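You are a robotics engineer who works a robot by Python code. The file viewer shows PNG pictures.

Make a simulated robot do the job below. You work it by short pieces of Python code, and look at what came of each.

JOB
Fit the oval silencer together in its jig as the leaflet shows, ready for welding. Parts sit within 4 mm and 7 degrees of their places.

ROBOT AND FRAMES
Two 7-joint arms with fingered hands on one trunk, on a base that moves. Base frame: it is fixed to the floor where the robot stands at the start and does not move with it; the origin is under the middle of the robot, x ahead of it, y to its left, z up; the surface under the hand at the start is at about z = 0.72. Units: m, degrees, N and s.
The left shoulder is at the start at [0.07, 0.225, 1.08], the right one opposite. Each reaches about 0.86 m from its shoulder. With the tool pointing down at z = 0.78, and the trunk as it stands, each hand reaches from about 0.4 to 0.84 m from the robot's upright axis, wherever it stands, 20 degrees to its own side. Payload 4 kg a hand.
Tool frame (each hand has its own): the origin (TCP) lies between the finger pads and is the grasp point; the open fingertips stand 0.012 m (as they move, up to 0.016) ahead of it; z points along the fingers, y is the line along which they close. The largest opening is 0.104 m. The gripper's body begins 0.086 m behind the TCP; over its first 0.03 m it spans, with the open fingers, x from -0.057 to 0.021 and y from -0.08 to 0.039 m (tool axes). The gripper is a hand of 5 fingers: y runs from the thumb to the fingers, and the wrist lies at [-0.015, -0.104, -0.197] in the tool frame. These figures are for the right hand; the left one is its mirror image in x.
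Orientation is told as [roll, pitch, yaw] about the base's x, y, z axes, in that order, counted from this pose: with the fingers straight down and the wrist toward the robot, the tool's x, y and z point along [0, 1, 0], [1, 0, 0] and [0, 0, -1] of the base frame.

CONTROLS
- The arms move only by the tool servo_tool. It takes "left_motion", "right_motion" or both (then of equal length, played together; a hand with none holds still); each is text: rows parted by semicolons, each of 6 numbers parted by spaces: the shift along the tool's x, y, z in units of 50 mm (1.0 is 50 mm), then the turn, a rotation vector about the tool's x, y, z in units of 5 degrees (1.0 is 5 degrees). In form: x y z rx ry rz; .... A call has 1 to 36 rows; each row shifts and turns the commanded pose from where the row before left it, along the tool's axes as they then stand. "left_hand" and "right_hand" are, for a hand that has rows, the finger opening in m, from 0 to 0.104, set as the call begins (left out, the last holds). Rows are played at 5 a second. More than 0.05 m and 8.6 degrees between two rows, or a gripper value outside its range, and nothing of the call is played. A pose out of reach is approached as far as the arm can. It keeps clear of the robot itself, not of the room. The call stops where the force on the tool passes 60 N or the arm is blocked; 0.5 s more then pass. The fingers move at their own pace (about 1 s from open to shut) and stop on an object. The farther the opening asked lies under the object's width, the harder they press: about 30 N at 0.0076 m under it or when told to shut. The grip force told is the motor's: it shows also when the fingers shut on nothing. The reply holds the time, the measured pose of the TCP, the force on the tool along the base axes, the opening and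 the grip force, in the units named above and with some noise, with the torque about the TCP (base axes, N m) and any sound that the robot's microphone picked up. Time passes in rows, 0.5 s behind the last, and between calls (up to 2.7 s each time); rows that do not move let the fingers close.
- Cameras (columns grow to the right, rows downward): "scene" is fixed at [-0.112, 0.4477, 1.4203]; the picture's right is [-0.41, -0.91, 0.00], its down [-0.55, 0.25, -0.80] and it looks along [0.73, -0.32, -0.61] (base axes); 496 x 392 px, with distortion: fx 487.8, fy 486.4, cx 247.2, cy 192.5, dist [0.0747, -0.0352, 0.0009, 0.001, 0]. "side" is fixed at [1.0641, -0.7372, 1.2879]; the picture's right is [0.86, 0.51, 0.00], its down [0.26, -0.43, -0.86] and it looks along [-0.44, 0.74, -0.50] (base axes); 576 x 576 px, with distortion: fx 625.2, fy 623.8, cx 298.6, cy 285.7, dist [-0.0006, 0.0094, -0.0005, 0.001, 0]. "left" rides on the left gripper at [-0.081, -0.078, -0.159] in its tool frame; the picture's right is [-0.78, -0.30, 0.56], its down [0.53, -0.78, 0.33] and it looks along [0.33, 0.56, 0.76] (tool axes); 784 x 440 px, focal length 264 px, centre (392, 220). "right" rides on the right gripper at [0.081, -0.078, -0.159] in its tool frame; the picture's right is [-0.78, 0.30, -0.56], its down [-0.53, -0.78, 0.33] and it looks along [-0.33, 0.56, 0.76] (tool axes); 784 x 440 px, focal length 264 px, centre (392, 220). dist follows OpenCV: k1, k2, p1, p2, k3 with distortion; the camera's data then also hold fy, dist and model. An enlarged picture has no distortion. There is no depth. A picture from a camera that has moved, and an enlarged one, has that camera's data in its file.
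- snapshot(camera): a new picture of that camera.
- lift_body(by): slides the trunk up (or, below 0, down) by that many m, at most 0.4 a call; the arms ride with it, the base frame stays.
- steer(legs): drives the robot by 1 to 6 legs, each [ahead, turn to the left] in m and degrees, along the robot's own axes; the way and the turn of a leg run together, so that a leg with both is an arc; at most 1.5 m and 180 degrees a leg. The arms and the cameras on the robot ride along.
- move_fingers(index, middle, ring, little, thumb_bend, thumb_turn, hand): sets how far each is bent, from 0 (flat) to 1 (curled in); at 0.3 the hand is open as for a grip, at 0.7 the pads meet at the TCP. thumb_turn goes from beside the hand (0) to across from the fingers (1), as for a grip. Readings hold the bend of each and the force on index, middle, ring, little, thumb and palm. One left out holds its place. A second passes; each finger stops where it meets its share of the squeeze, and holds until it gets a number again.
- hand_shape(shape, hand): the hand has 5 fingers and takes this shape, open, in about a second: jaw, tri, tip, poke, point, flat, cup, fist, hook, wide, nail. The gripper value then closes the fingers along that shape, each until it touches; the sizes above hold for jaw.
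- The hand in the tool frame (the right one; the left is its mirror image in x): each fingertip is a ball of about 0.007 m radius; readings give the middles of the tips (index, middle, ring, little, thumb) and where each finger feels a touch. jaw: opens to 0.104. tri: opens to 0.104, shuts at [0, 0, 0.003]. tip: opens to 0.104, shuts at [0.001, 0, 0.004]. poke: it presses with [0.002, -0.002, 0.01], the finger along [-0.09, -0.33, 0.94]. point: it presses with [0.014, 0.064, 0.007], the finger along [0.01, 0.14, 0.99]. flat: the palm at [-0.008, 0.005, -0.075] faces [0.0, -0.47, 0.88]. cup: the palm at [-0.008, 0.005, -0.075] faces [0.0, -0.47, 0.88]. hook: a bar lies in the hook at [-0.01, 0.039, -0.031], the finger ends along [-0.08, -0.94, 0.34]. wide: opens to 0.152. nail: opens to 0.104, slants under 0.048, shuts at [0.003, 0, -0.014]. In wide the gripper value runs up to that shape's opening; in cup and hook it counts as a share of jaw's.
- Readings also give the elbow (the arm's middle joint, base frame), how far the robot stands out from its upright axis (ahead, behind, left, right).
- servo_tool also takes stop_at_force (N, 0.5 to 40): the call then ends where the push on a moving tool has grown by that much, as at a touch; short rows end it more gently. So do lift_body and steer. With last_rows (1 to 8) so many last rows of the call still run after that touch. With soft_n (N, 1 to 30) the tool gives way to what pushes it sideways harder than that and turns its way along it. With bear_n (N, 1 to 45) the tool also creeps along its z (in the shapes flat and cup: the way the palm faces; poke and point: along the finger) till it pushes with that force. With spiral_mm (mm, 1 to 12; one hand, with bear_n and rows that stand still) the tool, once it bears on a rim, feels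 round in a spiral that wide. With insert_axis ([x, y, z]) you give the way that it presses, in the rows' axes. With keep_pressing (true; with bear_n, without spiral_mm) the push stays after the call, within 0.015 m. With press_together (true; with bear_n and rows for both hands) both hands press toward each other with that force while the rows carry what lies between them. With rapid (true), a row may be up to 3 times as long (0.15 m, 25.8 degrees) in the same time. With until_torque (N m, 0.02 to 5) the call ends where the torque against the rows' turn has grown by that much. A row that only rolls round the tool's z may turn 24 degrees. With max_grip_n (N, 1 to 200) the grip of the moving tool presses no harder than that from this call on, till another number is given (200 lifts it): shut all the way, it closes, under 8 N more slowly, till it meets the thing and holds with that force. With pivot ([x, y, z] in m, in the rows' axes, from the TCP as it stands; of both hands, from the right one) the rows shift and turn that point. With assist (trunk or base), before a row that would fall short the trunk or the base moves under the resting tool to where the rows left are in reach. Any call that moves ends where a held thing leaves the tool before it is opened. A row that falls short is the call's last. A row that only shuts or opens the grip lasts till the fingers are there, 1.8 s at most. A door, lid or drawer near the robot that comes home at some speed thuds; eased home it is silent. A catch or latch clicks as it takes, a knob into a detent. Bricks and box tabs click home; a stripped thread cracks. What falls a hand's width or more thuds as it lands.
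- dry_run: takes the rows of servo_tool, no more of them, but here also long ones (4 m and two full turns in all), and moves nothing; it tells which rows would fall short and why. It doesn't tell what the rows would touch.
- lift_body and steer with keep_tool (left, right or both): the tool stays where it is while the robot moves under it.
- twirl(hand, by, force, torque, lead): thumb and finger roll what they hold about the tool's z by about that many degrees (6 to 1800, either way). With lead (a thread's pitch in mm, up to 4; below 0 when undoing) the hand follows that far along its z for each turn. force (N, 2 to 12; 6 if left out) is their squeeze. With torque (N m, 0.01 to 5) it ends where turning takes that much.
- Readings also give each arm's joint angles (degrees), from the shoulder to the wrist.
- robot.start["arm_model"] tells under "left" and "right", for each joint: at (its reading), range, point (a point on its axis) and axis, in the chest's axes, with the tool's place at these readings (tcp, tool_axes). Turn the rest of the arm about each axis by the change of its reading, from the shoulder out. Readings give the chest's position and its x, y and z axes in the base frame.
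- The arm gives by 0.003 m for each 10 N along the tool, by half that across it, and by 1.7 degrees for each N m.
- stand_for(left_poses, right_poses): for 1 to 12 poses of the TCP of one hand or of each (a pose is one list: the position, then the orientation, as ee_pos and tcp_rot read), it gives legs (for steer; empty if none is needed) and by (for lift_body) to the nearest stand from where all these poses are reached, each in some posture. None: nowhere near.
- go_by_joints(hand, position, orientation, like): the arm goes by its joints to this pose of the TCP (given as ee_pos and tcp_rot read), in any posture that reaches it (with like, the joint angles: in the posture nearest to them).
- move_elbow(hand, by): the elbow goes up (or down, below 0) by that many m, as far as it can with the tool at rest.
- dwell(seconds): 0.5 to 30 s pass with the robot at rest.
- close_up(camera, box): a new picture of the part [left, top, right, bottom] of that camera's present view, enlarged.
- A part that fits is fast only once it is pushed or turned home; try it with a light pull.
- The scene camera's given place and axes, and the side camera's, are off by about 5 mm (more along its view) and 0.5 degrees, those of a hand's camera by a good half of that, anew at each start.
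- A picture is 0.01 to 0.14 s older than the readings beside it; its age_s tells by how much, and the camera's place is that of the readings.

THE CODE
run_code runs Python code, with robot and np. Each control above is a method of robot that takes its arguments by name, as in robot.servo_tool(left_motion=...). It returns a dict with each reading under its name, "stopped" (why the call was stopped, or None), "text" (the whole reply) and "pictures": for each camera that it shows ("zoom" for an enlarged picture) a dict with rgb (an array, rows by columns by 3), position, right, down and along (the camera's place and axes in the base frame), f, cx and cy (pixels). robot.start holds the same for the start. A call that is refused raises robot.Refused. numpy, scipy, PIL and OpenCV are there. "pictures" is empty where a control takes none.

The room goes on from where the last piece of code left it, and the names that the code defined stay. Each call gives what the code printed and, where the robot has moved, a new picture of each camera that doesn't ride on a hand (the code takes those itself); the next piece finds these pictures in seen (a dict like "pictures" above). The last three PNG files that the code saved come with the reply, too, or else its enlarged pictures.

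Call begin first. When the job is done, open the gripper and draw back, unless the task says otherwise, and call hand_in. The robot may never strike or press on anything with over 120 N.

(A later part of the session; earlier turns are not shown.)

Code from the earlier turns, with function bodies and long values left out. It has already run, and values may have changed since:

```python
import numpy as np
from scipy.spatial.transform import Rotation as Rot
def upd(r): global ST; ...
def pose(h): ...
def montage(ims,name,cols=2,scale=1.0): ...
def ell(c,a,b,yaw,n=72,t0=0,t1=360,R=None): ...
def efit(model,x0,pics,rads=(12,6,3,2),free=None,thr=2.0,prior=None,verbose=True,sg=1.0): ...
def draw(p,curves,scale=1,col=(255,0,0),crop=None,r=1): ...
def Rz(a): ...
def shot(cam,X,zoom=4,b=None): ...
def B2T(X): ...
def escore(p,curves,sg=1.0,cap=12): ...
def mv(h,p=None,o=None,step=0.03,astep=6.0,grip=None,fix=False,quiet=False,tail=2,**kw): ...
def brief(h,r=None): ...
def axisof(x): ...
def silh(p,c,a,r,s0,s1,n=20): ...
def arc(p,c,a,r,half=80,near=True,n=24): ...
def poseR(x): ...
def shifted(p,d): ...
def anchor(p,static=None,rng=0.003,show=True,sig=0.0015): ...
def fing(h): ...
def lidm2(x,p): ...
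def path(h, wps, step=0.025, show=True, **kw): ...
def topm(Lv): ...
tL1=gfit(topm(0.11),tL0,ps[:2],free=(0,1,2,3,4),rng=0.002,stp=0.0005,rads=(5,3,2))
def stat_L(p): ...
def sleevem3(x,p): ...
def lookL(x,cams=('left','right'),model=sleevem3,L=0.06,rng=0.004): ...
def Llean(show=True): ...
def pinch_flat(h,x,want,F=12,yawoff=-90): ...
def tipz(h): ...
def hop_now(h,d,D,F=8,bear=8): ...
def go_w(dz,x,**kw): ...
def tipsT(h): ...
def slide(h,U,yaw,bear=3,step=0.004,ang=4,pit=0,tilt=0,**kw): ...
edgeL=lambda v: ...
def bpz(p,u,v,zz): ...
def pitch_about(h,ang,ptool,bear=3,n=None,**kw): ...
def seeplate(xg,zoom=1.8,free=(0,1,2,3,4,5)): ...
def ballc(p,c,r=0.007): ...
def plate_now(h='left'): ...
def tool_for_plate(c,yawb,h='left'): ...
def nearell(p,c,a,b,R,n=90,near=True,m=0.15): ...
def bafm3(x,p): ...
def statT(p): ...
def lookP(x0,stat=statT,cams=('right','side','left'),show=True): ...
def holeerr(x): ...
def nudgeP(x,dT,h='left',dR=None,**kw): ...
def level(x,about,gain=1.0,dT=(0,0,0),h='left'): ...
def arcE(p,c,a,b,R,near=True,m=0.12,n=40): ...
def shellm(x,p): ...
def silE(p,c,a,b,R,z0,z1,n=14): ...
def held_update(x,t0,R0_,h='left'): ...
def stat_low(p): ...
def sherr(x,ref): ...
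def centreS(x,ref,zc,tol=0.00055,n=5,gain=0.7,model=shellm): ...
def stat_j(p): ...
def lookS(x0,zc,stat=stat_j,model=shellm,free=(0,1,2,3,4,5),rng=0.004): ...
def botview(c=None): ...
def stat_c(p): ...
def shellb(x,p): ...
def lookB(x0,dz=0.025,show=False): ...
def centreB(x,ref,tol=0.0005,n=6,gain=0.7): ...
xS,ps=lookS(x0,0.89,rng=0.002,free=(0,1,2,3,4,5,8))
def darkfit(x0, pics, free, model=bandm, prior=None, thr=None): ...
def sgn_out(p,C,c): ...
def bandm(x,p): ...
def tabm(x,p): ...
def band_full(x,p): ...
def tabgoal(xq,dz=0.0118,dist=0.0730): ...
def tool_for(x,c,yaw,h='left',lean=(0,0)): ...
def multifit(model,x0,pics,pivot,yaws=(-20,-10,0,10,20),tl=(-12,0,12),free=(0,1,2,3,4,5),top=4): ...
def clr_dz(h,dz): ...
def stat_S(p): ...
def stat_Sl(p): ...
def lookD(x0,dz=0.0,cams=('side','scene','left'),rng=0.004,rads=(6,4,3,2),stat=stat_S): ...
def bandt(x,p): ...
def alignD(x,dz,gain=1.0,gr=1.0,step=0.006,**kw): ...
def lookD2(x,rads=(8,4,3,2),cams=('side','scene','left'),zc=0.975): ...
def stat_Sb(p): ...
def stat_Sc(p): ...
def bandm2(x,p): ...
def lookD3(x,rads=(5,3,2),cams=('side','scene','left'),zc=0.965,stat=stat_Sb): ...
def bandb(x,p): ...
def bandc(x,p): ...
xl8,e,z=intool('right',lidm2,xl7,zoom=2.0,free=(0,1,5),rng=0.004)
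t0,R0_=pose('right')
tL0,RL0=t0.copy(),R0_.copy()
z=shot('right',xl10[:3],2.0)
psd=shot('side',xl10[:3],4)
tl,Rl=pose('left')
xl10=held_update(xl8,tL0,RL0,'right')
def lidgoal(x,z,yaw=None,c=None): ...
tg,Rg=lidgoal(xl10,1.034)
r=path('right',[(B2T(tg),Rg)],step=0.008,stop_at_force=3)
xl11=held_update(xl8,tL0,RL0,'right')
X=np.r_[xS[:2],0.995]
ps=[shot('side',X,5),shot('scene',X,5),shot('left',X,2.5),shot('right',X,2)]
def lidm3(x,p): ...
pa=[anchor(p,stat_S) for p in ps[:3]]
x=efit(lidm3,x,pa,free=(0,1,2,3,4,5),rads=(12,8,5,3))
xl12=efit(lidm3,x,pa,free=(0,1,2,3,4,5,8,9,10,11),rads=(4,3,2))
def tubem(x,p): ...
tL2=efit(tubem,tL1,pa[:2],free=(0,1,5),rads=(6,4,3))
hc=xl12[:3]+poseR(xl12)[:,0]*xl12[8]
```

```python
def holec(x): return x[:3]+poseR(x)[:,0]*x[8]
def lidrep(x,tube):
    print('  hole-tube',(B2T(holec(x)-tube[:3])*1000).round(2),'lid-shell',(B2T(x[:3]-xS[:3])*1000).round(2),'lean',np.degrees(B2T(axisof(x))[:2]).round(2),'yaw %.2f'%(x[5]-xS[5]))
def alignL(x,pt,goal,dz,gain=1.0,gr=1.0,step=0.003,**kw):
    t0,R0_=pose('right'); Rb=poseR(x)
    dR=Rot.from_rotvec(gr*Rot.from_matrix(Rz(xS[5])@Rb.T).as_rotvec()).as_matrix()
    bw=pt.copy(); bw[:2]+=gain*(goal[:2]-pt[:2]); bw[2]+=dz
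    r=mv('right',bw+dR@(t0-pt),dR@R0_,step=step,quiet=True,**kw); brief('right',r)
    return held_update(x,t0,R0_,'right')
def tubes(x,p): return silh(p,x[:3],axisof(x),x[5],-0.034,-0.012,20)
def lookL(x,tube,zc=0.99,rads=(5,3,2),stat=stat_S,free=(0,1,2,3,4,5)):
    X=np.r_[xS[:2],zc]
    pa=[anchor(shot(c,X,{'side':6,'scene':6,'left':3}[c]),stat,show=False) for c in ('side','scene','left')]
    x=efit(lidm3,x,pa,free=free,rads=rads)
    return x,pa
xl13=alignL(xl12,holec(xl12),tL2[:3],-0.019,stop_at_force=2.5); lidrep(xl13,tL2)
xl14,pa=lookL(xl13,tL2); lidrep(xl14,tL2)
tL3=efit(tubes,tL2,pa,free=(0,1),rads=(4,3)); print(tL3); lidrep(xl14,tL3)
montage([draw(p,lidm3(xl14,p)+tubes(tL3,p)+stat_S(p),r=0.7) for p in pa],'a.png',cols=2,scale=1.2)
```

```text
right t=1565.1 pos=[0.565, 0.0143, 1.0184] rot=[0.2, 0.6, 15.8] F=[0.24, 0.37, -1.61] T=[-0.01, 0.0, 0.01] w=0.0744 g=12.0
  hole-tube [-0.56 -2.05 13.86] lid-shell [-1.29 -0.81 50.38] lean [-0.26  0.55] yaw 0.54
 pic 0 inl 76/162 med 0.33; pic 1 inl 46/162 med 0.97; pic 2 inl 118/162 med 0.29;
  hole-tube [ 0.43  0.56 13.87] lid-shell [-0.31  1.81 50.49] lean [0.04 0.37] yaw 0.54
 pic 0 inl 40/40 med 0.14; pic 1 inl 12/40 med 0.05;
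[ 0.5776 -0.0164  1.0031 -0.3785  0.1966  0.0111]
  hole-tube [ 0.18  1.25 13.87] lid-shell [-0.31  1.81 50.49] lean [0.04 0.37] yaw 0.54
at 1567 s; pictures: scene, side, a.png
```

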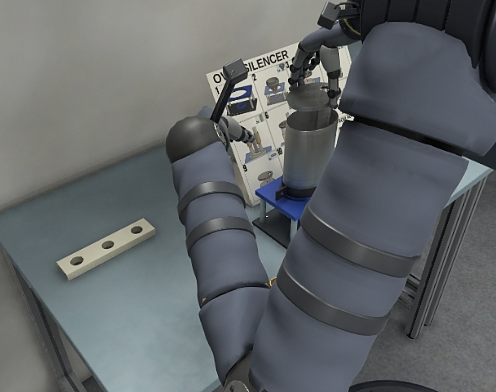

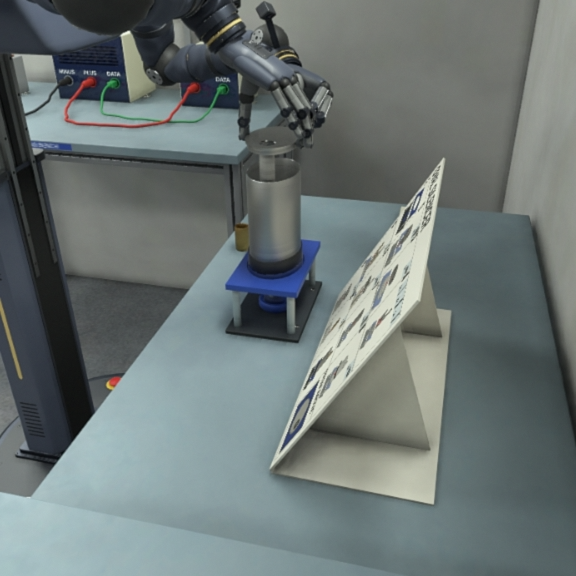

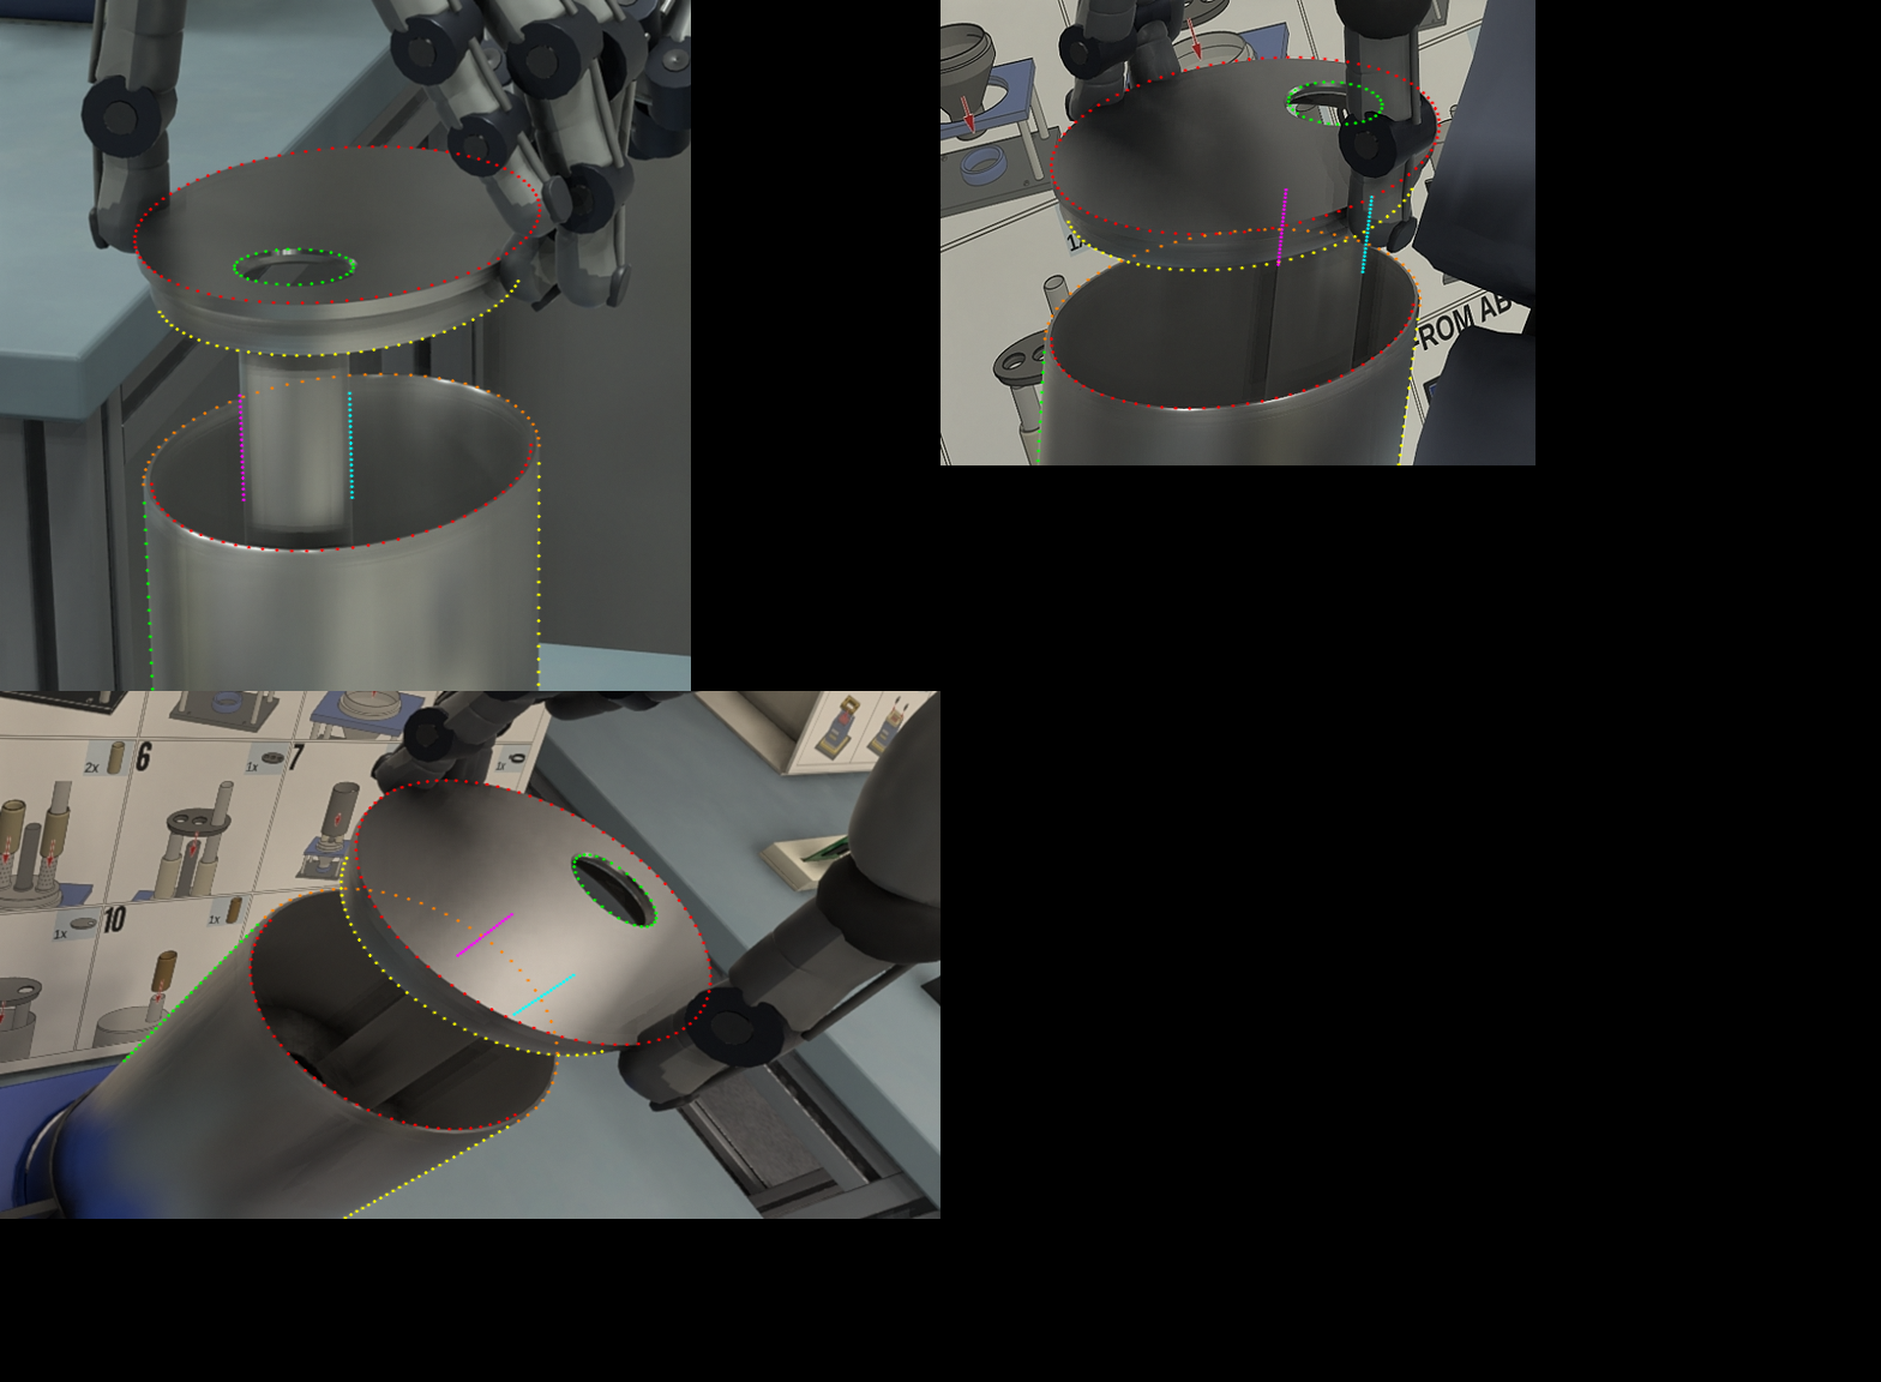

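```python
t0,R0_=pose('right')
r=robot.lift_body(by=-0.007,stop_at_force=1.5); upd(r); print(r['stopped']); brief('right',r)
xl15=held_update(xl14,t0,R0_,'right'); lidrep(xl15,tL3)
xl15,pa=lookL(xl15,tL3); lidrep(xl15,tL3)
H=holec(xl15)
pz=[shot('left',H,8),shot('side',H,12),shot('scene',H,12),shot('right',H,6)]
montage(pz,'a.png',cols=2,scale=1.1)
```

```text
None
right t=1569.9 pos=[0.5648, 0.0153, 1.0117] rot=[0.2, 0.6, 15.8] F=[-0.9, -0.3, -3.0] T=[0.0, 0.01, -0.01] w=0.0744 g=11.6
  hole-tube [0.29 2.26 7.17] lid-shell [-0.19  2.82 43.79] lean [0.04 0.37] yaw 0.54
 pic 0 inl 70/162 med 0.43; pic 1 inl 49/162 med 0.93; pic 2 inl 115/162 med 0.36;
  hole-tube [0.26 1.57 6.91] lid-shell [-0.3   2.13 43.6 ] lean [0.34 0.24] yaw 0.67
at 1574 s; pictures: scene, side, a.png
```

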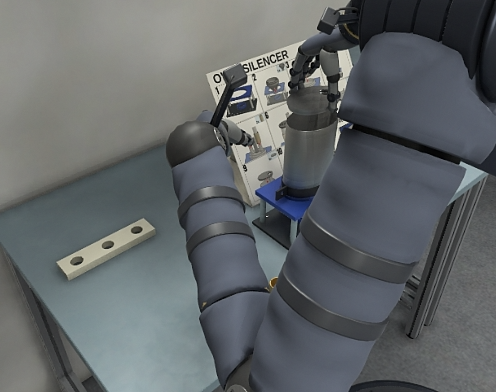

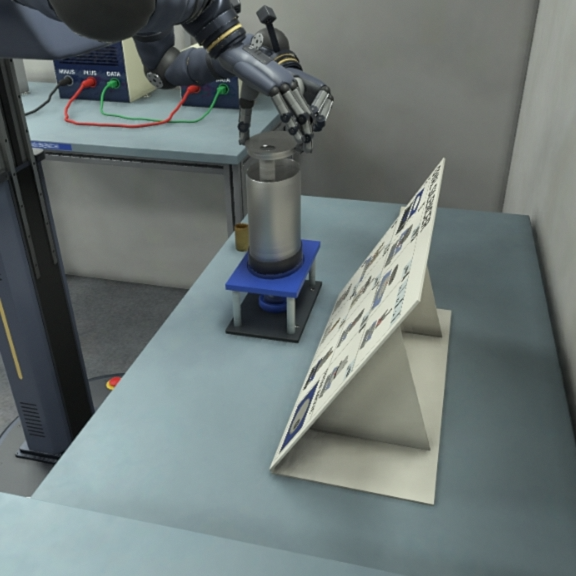

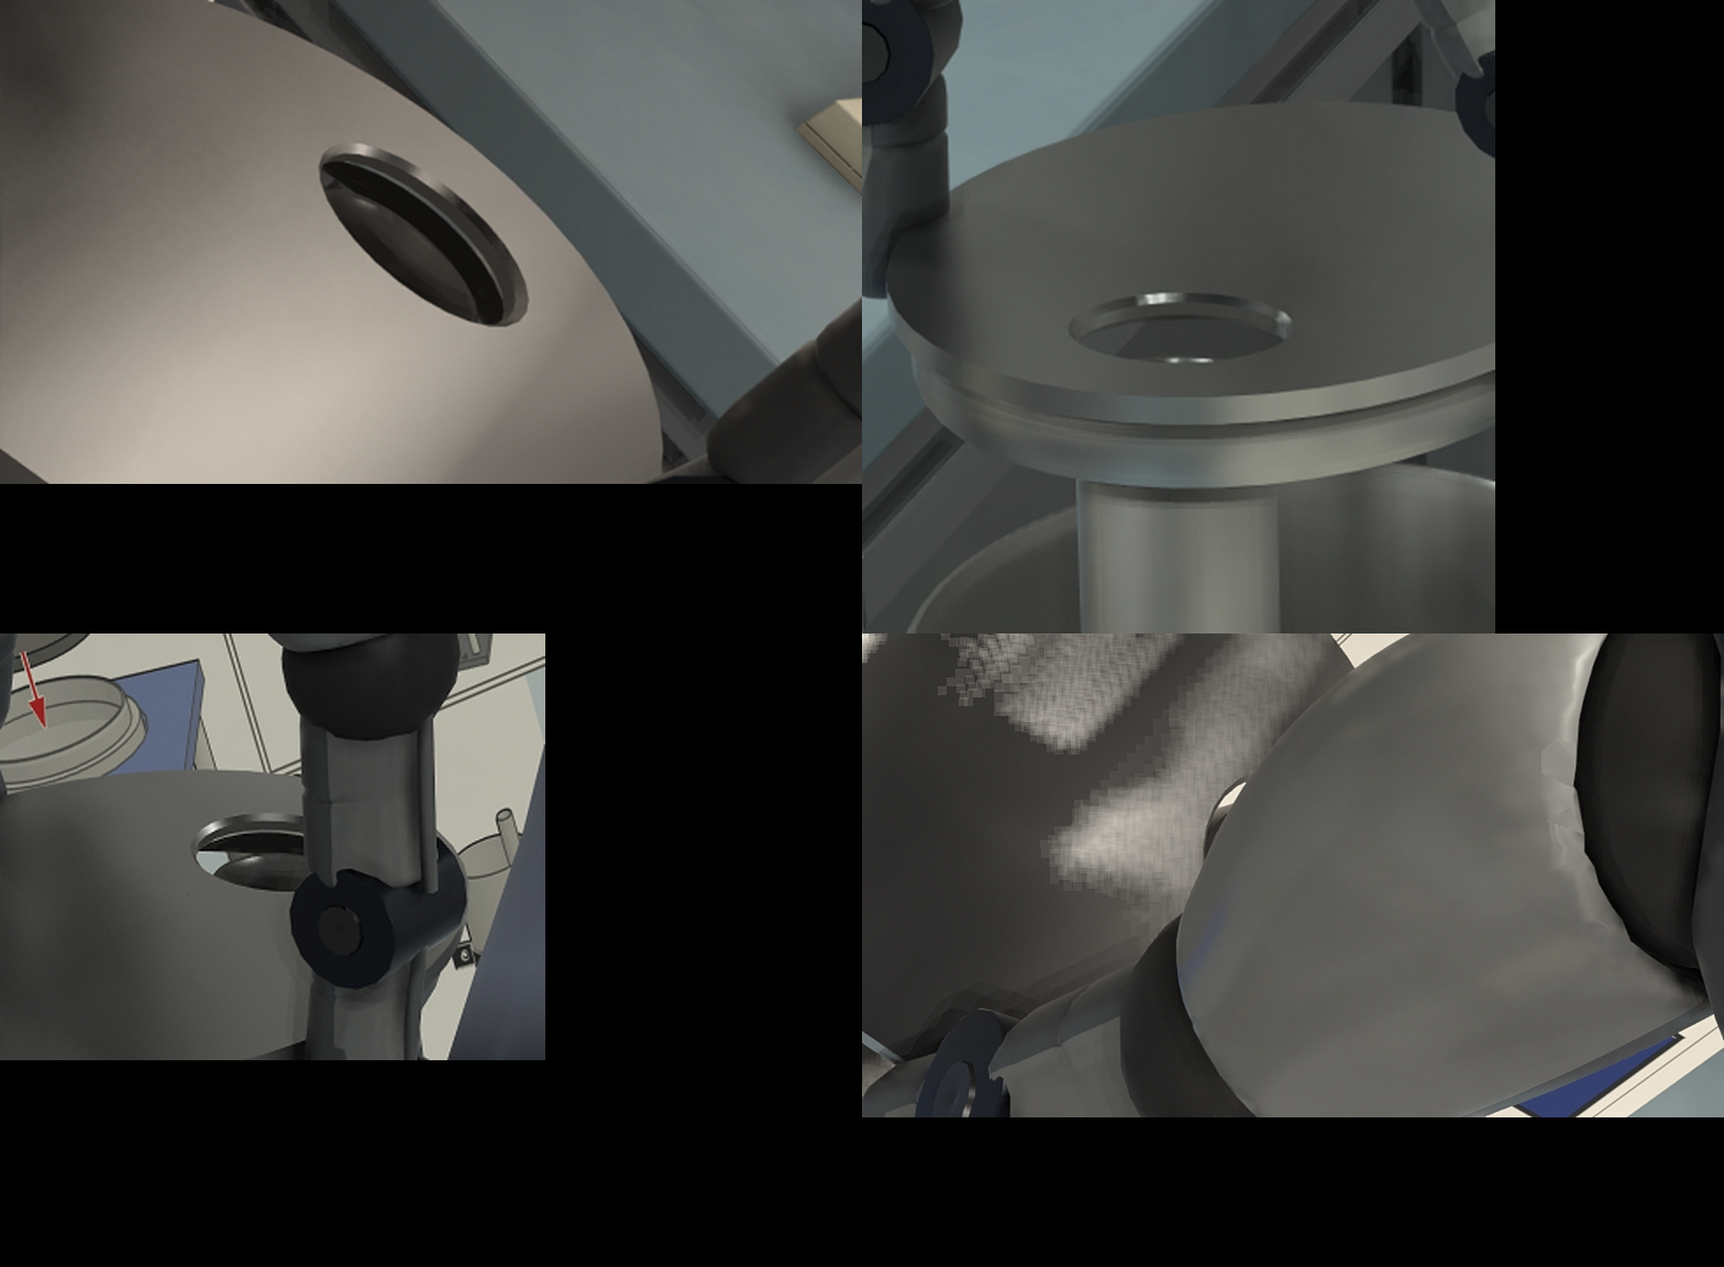

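```python
Rl_=poseR(xl15)
def holem(x,p): return [ell(x[:3],x[3],x[3],0,60,R=Rl_)]
out=[]; pq=[]
for p in pz[:3]:
    if p['cam']=='scene':
        m=np.ones(p['rgb'].shape[:2],np.uint8); m[:,268:]=0; p['mask']=m
    w=H-p['position']; w/=np.linalg.norm(w); e1=np.cross(w,[0,0,1]); e1/=np.linalg.norm(e1); e2=np.cross(w,e1)
    def m_(z,p_): return holem(np.r_[H+z[0]*e1+z[1]*e2,z[2]],p_)
    g=np.arange(-0.004,0.0041,0.0002); best=max((escore(p,m_([a,b,0.0125],p),1.5),a,b) for a in g for b in g)
    z=efit(m_,[best[1],best[2],0.0125],[p],rads=(4,3,2),free=(0,1,2) if p['cam']!='scene' else (0,1),thr=1.0); print(p['cam'],z*1000)
    pq.append(shifted(p,z[0]*e1+z[1]*e2))
def far(x,p): return [arc(p,x[:3],np.array([0,0,1.]),0.0104,{'left':62,'side':22,'scene':55}[p['cam']],near=False)]
xt0=tL3[:3].copy()
montage([draw(p,holem(np.r_[H,0.0125],p)+far(xt0,p),r=0.7) for p in pq],'a.png',cols=2,scale=1.2)
print(B2T(H-xt0)*1000)
```

```text
pic 0 inl 59/60 med 0.11;
left [-1.5471 -0.3576 12.1913]
 pic 0 inl 47/60 med 0.14;
side [-0.7889 -0.233  12.2023]
 pic 0 inl 24/60 med 0.57;
scene [ 0.0856 -0.2839 12.5   ]
[0.2595 1.5736 6.9122]
at 1574 s; pictures: a.png
```

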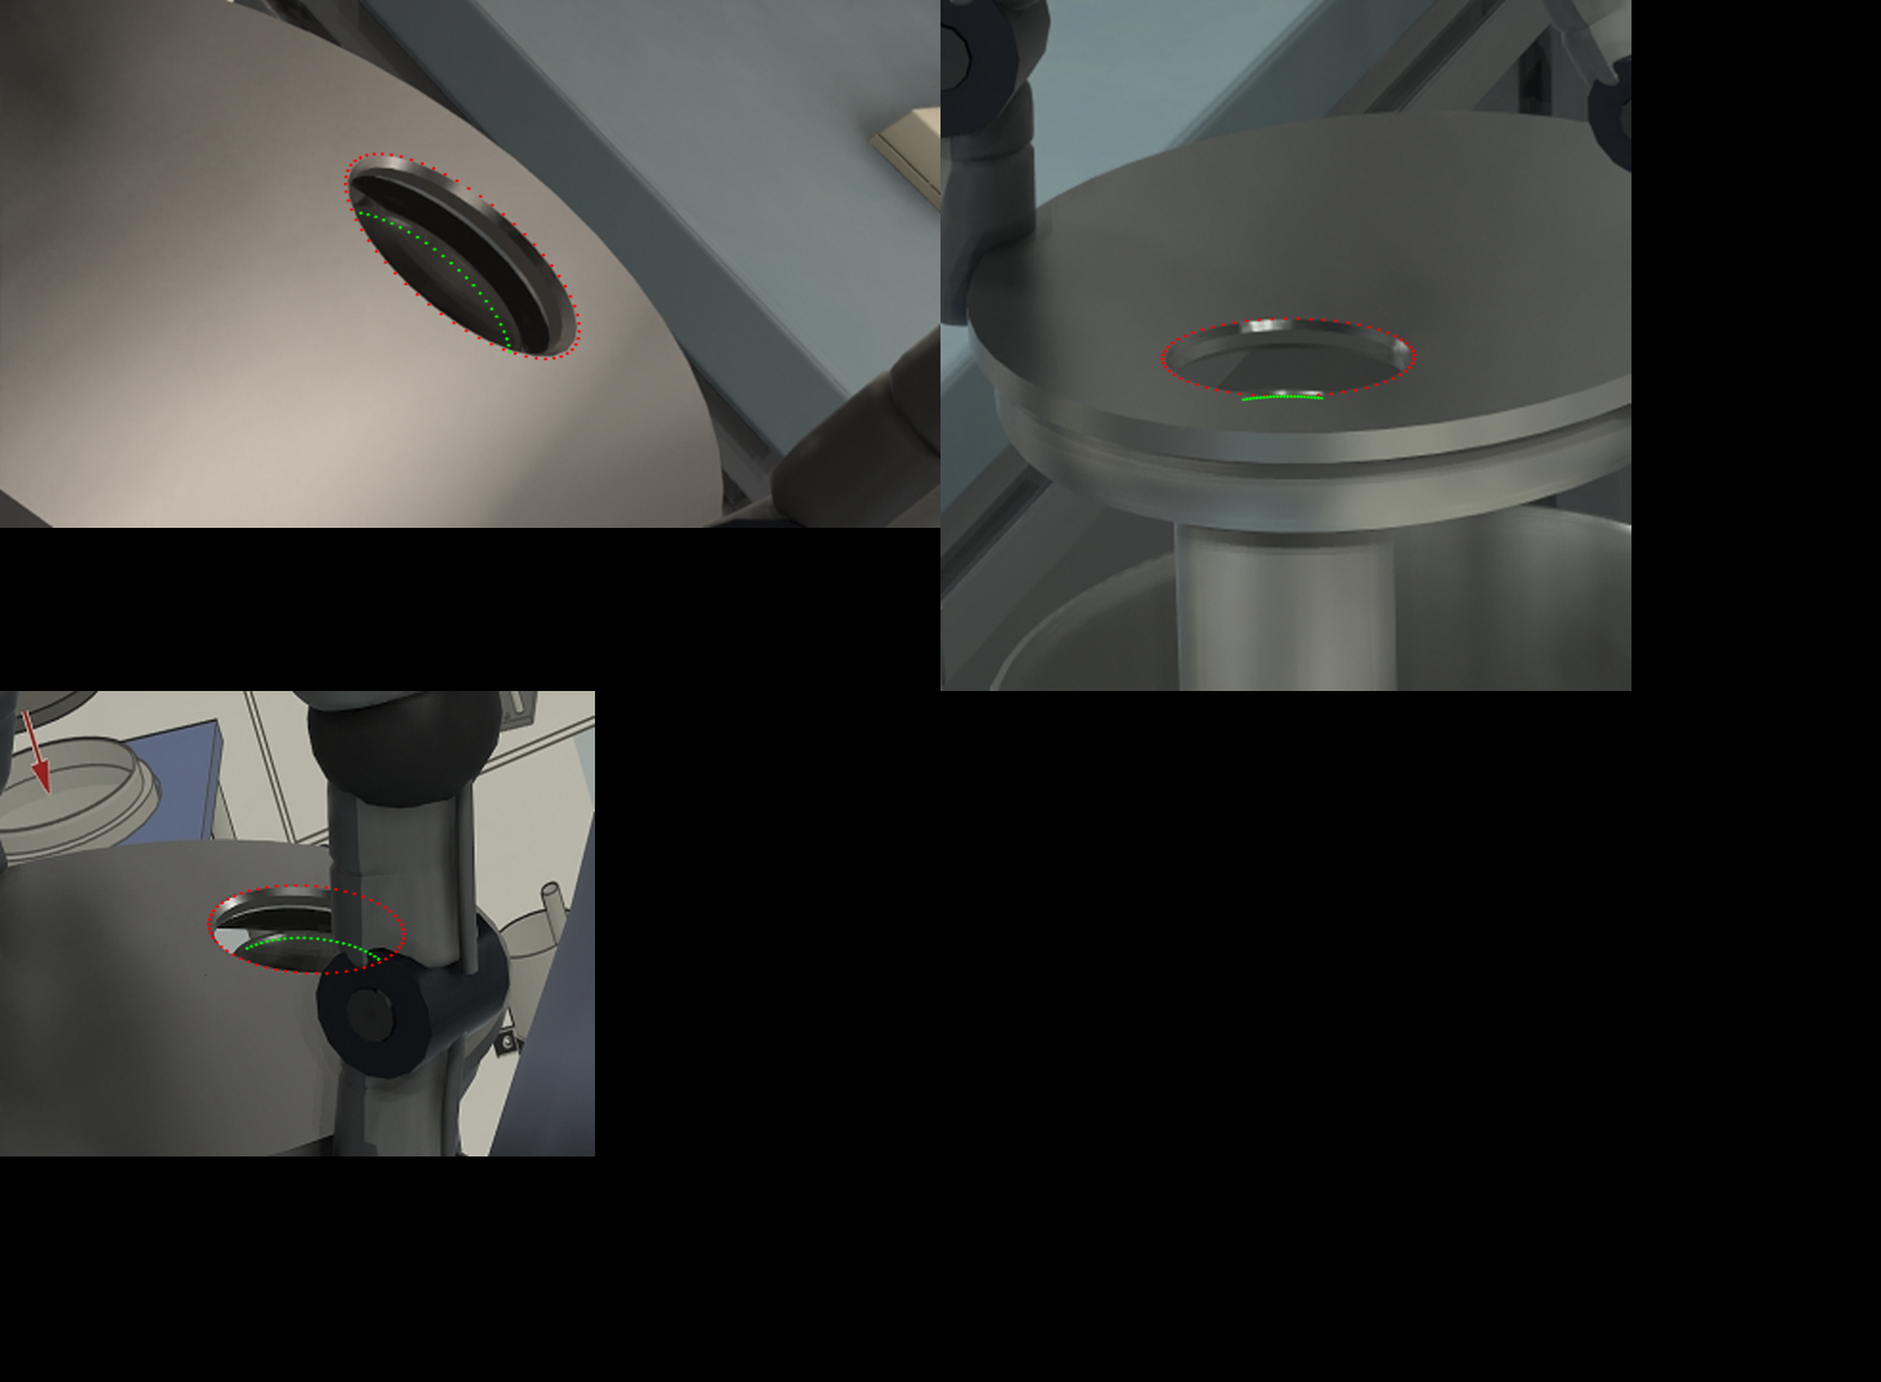

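```python
xl16,r=nudgeP(xl15,[-0.0002,-0.0010,-0.0012],'right',step=0.0007); brief('right',r); lidrep(xl16,tL3)
xl16,pa=lookL(xl16,tL3); lidrep(xl16,tL3)
def holeview(x,tube,r0=0.0122):
    H=holec(x); Rl_=poseR(x); pq=[]
    for cam,zm in (('left',8),('side',12),('scene',12)):
        p=shot(cam,H,zm)
        if cam=='scene':
            m=np.ones(p['rgb'].shape[:2],np.uint8); m[:,268:]=0; p['mask']=m
        w=H-p['position']; w/=np.linalg.norm(w); e1=np.cross(w,[0,0,1]); e1/=np.linalg.norm(e1); e2=np.cross(w,e1)
        m_=lambda z,p_: [ell(H+z[0]*e1+z[1]*e2,r0,r0,0,60,R=Rl_)]
        g=np.arange(-0.003,0.0031,0.0002); best=max((escore(p,m_([a,b],p),1.5),a,b) for a in g for b in g)
        z=efit(m_,[best[1],best[2]],[p],rads=(4,3,2),thr=1.0,verbose=False)
        pq.append(shifted(p,z[0]*e1+z[1]*e2))
    tz=np.r_[H[:2],tube[2]+0.0007]
    montage([draw(p,[ell(H,r0,r0,0,60,R=Rl_)]+far(tz,p),r=0.7) for p in pq],'a.png',cols=2,scale=1.2)
    return pq
pq=holeview(xl16,tL3)
```

```text
right t=1576.7 pos=[0.5646, 0.0137, 1.0105] rot=[0.2, 0.6, 15.8] F=[-0.25, 0.32, -1.97] T=[0.0, 0.01, 0.01] w=0.0744 g=11.5
  hole-tube [-0.41  0.11  5.71] lid-shell [-0.98  0.67 42.4 ] lean [0.34 0.24] yaw 0.67
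 pic 0 inl 72/162 med 0.37; pic 1 inl 54/162 med 0.69; pic 2 inl 104/162 med 0.36;
  hole-tube [-0.17  0.37  5.94] lid-shell [-0.65  0.93 42.59] lean [0.41 0.3 ] yaw 0.51
at 1582 s; pictures: scene, side, a.png
```

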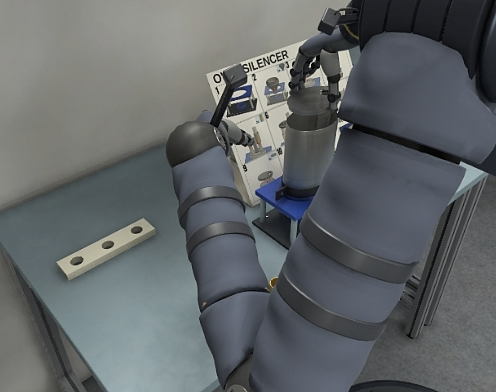

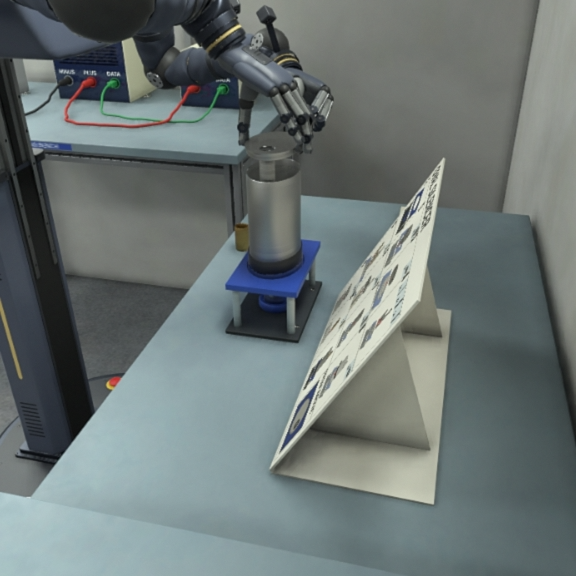

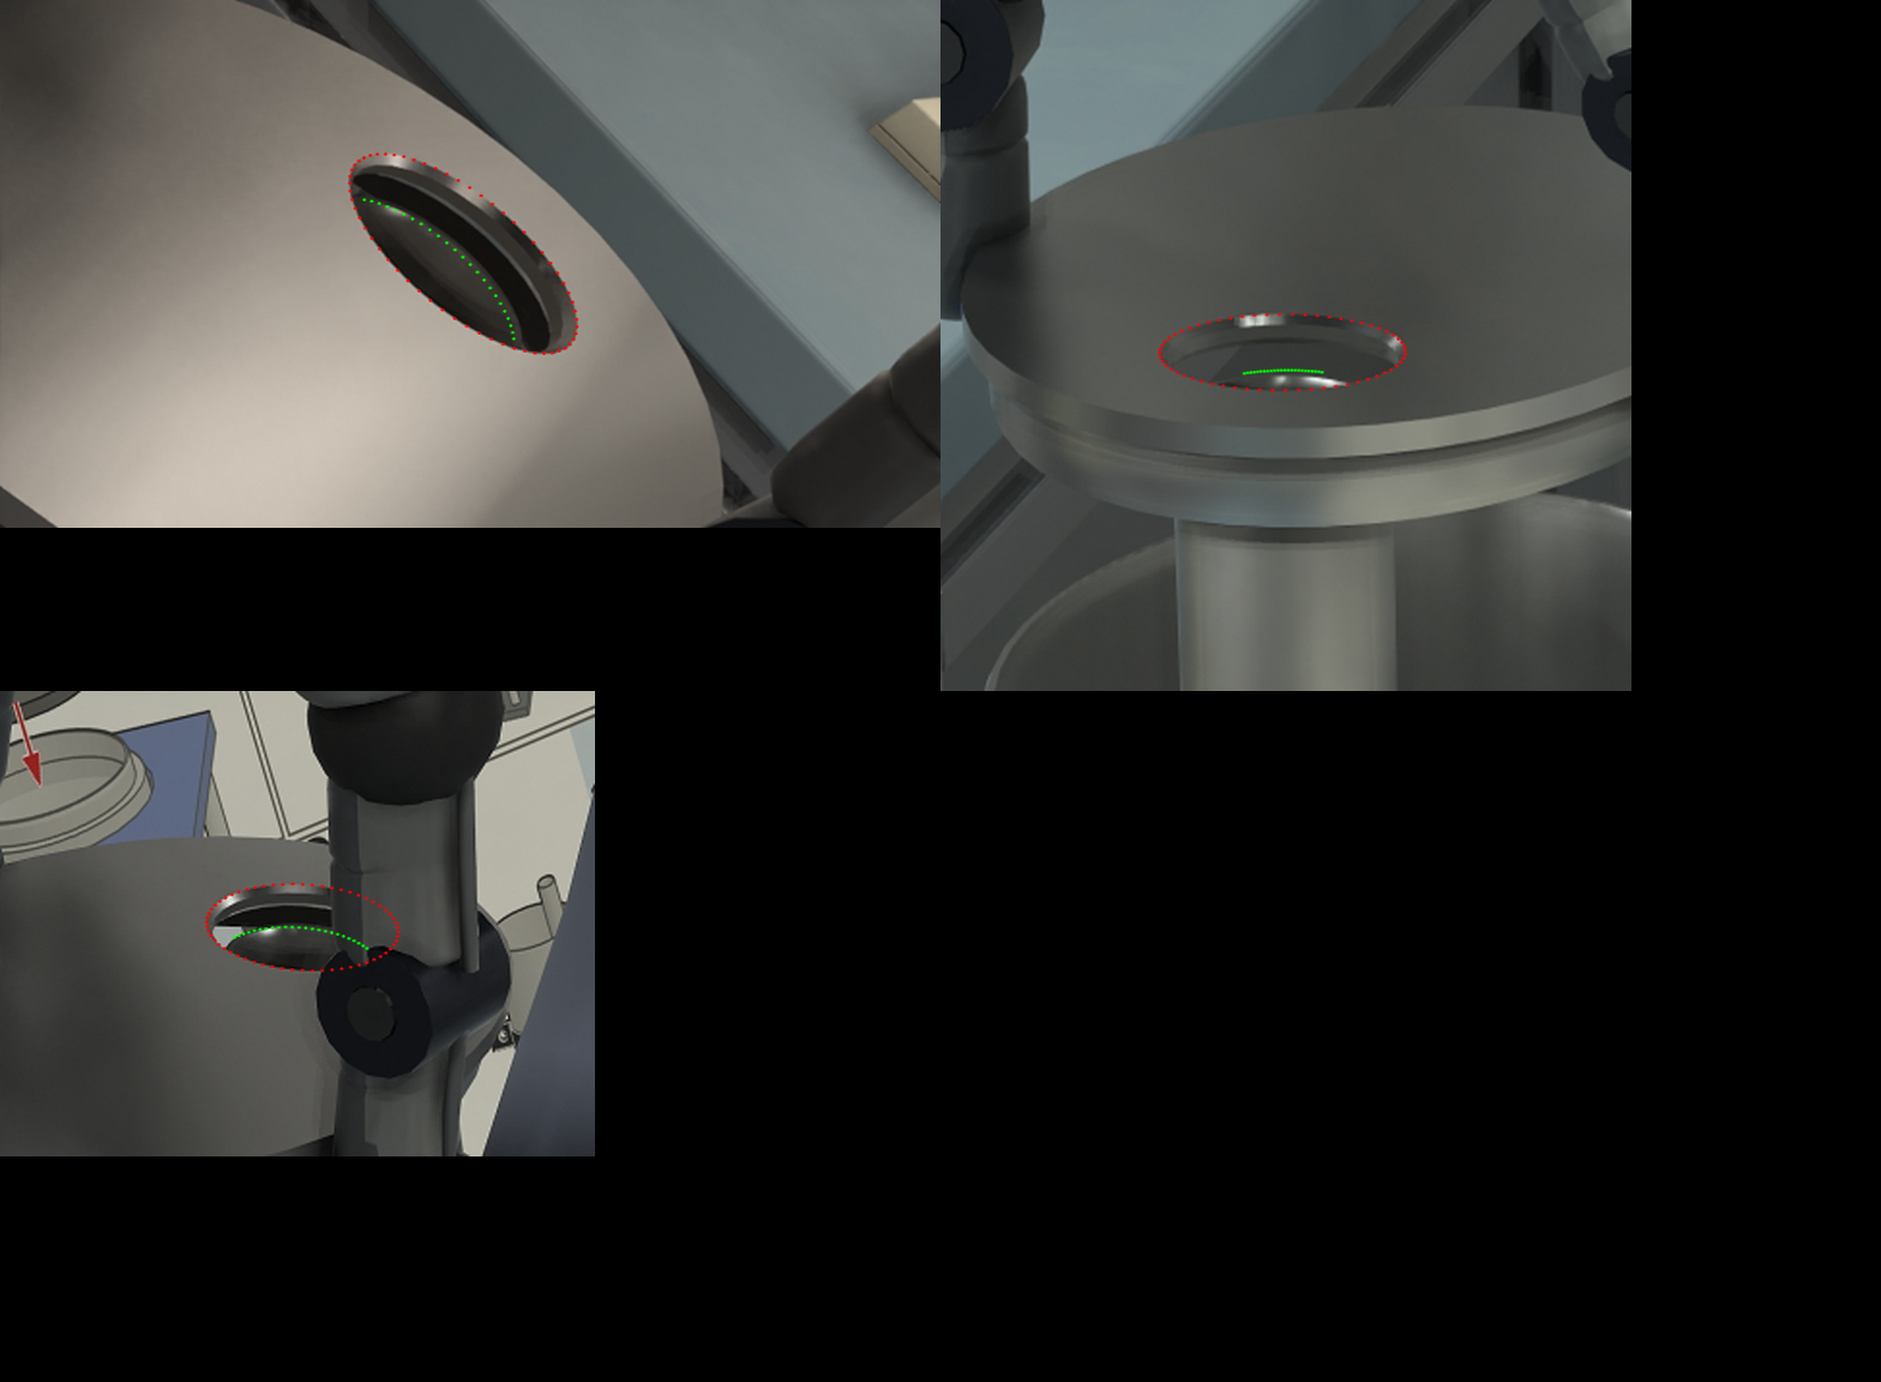

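```python
t0,R0_=pose('right')
r=robot.lift_body(by=-0.009,stop_at_force=1.5); upd(r); print(r['stopped']); brief('right',r); fing('right')
xl17=held_update(xl16,t0,R0_,'right'); lidrep(xl17,tL3)
xl17,pa=lookL(xl17,tL3,zc=0.985,stat=stat_Sb); lidrep(xl17,tL3)
montage([draw(p,lidm3(xl17,p)+stat_Sb(p),r=0.7) for p in pa],'a.png',cols=2,scale=1.2)
```

```text
None
right t=1584.6 pos=[0.564, 0.014, 1.002] rot=[0.4, 0.7, 15.6] F=[-0.2, 0.3, -1.9] T=[-0.01, 0.0, -0.01] w=0.0744 g=11.2
  ff [5.9, 5.6, 0.1, 0.0, 11.5, 0.1] bend [0.39, 0.39, 0.28, 0.33, 0.35, 0.98] I[9.7, 45.6, 5.7]/[10.0, 41.9, 4.1] M[-11.8, 46.0, 5.1]/[-11.6, 42.0, 4.8] T[0.7, -42.5, 4.2]/[1.3, -37.2, 4.1]
  hole-tube [-0.77  0.83 -2.68] lid-shell [-1.13  1.39 34.09] lean [0.5  0.09] yaw 0.31
 pic 0 inl 65/162 med 0.36; pic 1 inl 52/162 med 0.88; pic 2 inl 104/162 med 0.31;
  hole-tube [-0.54  0.3  -2.88] lid-shell [-1.04  0.86 33.66] lean [0.57 0.49] yaw 0.55
at 1586 s; pictures: scene, side, a.png
```

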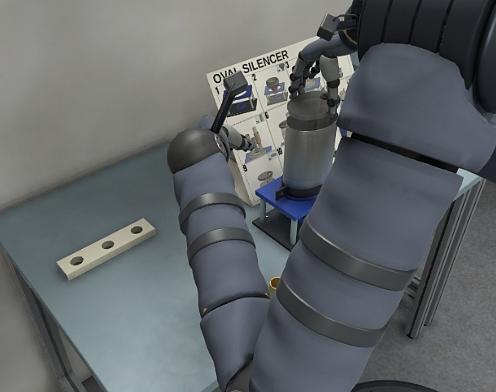

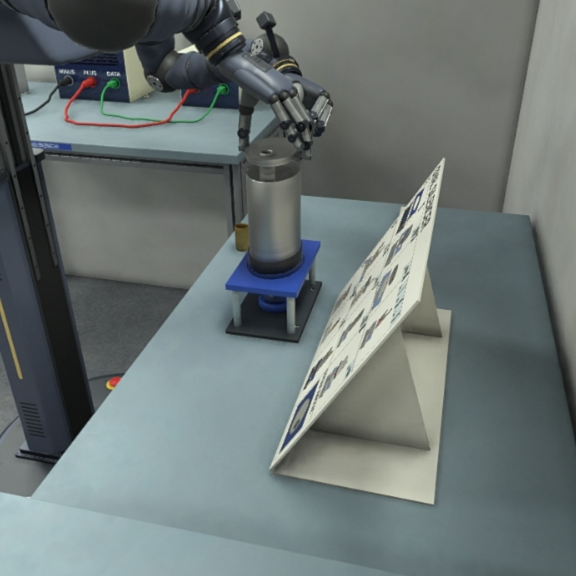

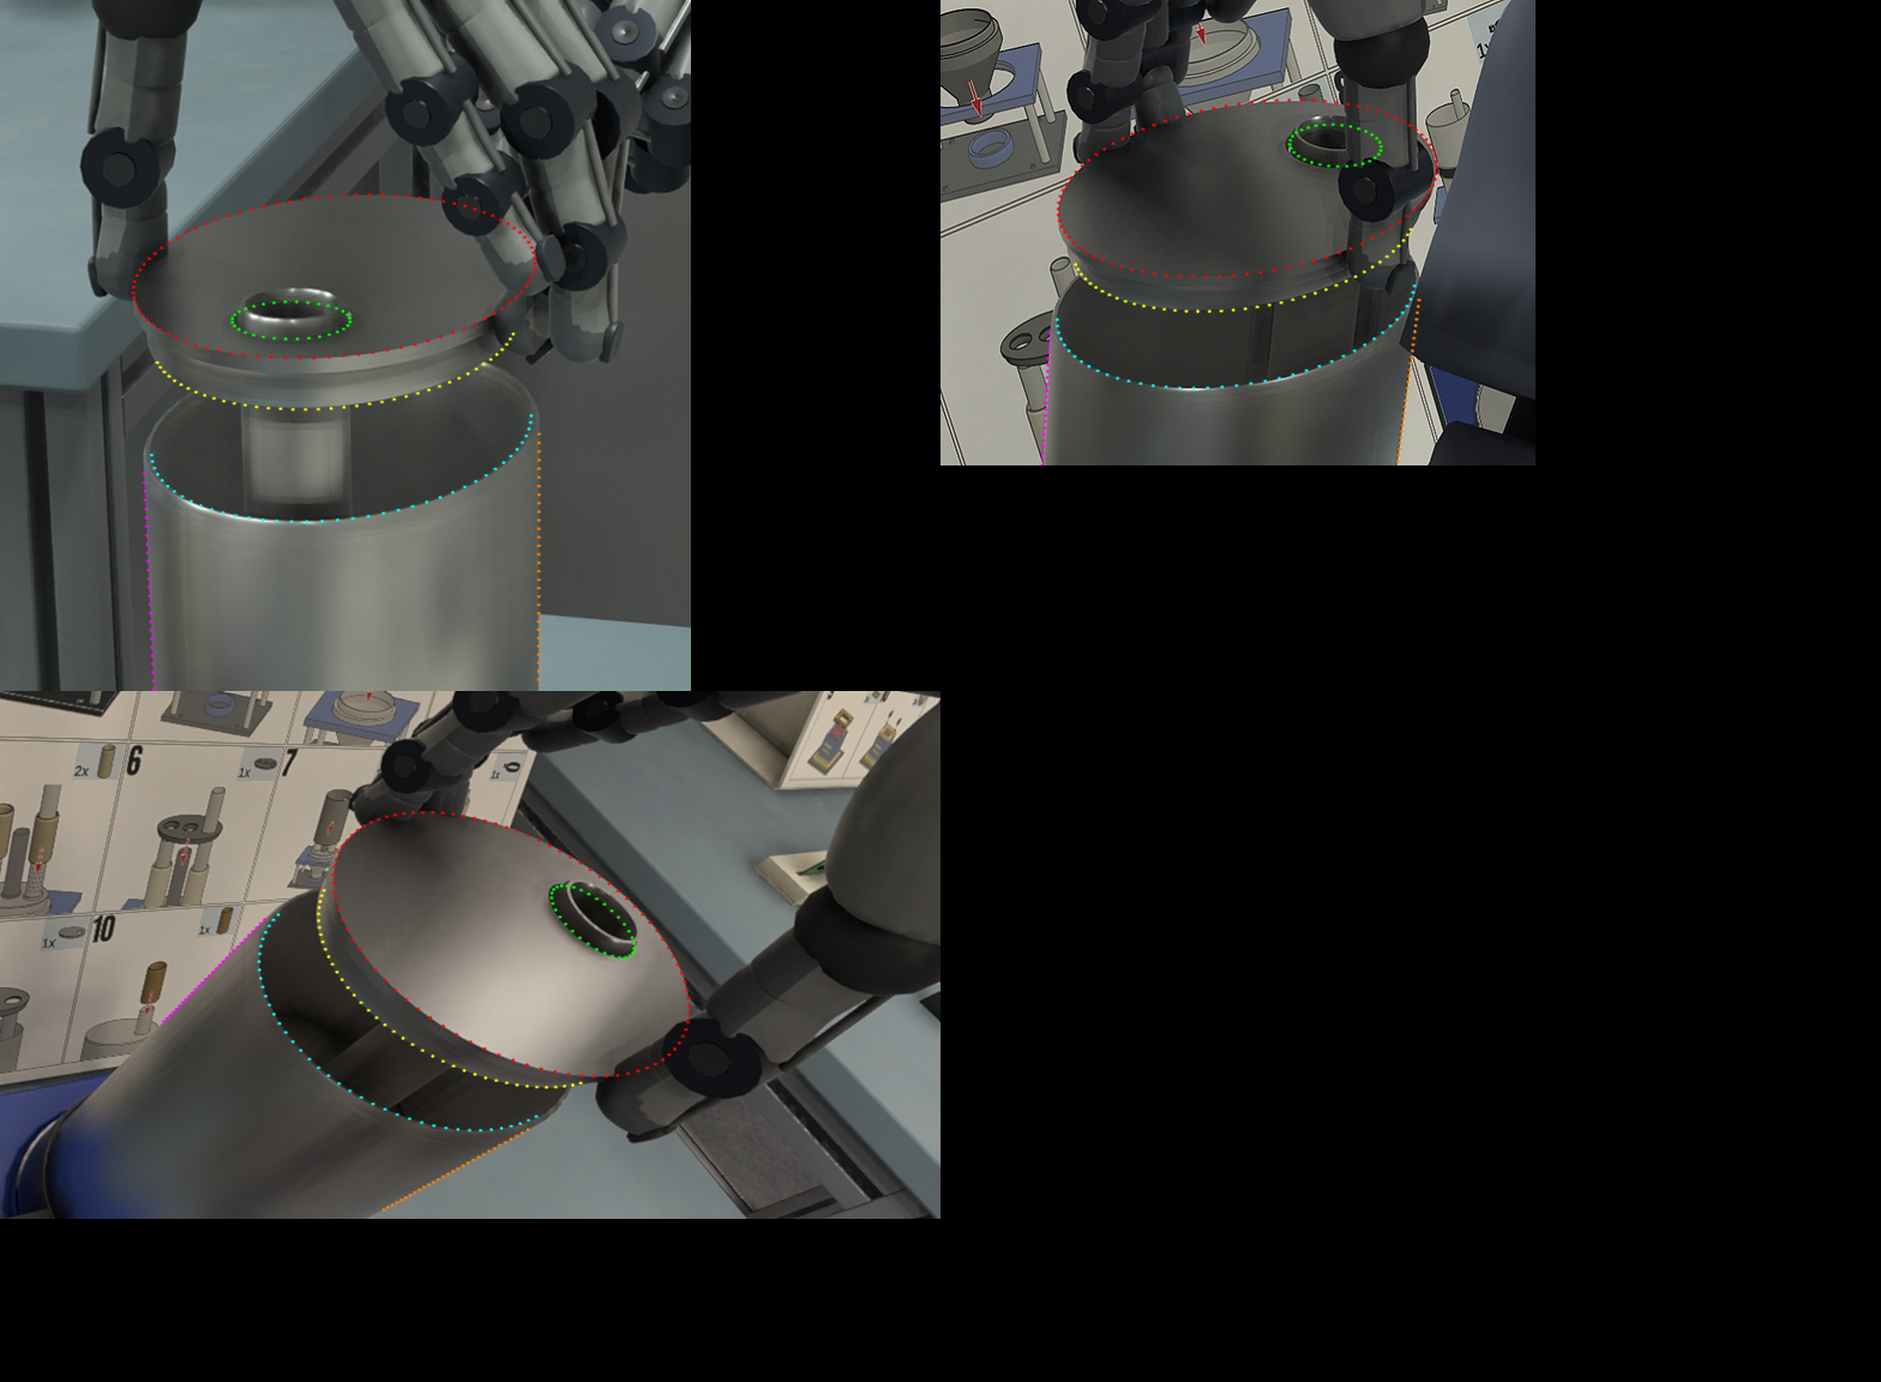

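```python
xl18=alignL(xl17,xl17[:3].copy(),xS[:3],-0.003,gain=0.8,gr=0.7,step=0.001,stop_at_force=2); lidrep(xl18,tL3)
t0,R0_=pose('right')
r=robot.lift_body(by=-(xl18[2]-0.012-xS[2]-0.003),stop_at_force=1.5); upd(r); print(r['stopped']); brief('right',r); fing('right')
xl18=held_update(xl18,t0,R0_,'right'); lidrep(xl18,tL3)
xl19,pa=lookL(xl18,tL3,zc=0.975,stat=stat_Sb); lidrep(xl19,tL3)
montage([draw(p,lidm3(xl19,p)+stat_Sb(p),r=0.7) for p in pa],'a.png',cols=2,scale=1.2)
```

```text
right t=1589.7 pos=[0.5651, 0.0136, 0.9991] rot=[0.9, 0.6, 15.0] F=[-0.09, -0.18, -1.27] T=[-0.02, -0.03, -0.01] w=0.0744 g=11.5
  hole-tube [ 0.04 -0.43 -6.06] lid-shell [-0.11  0.12 30.77] lean [ 0.46 -0.01] yaw -0.05
None
right t=1591.3 pos=[0.5653, 0.014, 0.983] rot=[0.9, 0.5, 15.1] F=[-0.3, 0.0, -0.1] T=[-0.01, -0.02, -0.01] w=0.0744 g=11.5
  ff [5.9, 5.6, 0.1, 0.0, 11.5, 0.1] bend [0.39, 0.39, 0.28, 0.33, 0.35, 0.98] I[9.7, 45.6, 5.7]/[9.8, 42.3, 4.0] M[-11.8, 46.0, 5.1]/[-10.7, 41.9, 5.2] T[0.7, -42.5, 4.2]/[0.0, -36.8, 3.8]
  hole-tube [  0.41  -0.1  -22.15] lid-shell [ 0.21  0.45 14.67] lean [ 0.36 -0.  ] yaw 0.05
 pic 0 inl 66/162 med 0.28; pic 1 inl 43/162 med 0.75; pic 2 inl 92/162 med 0.41;
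  hole-tube [ -0.11  -0.83 -22.37] lid-shell [-0.42 -0.28 14.57] lean [ 0.28 -0.19] yaw 0.24
at 1593 s; pictures: scene, side, a.png
```

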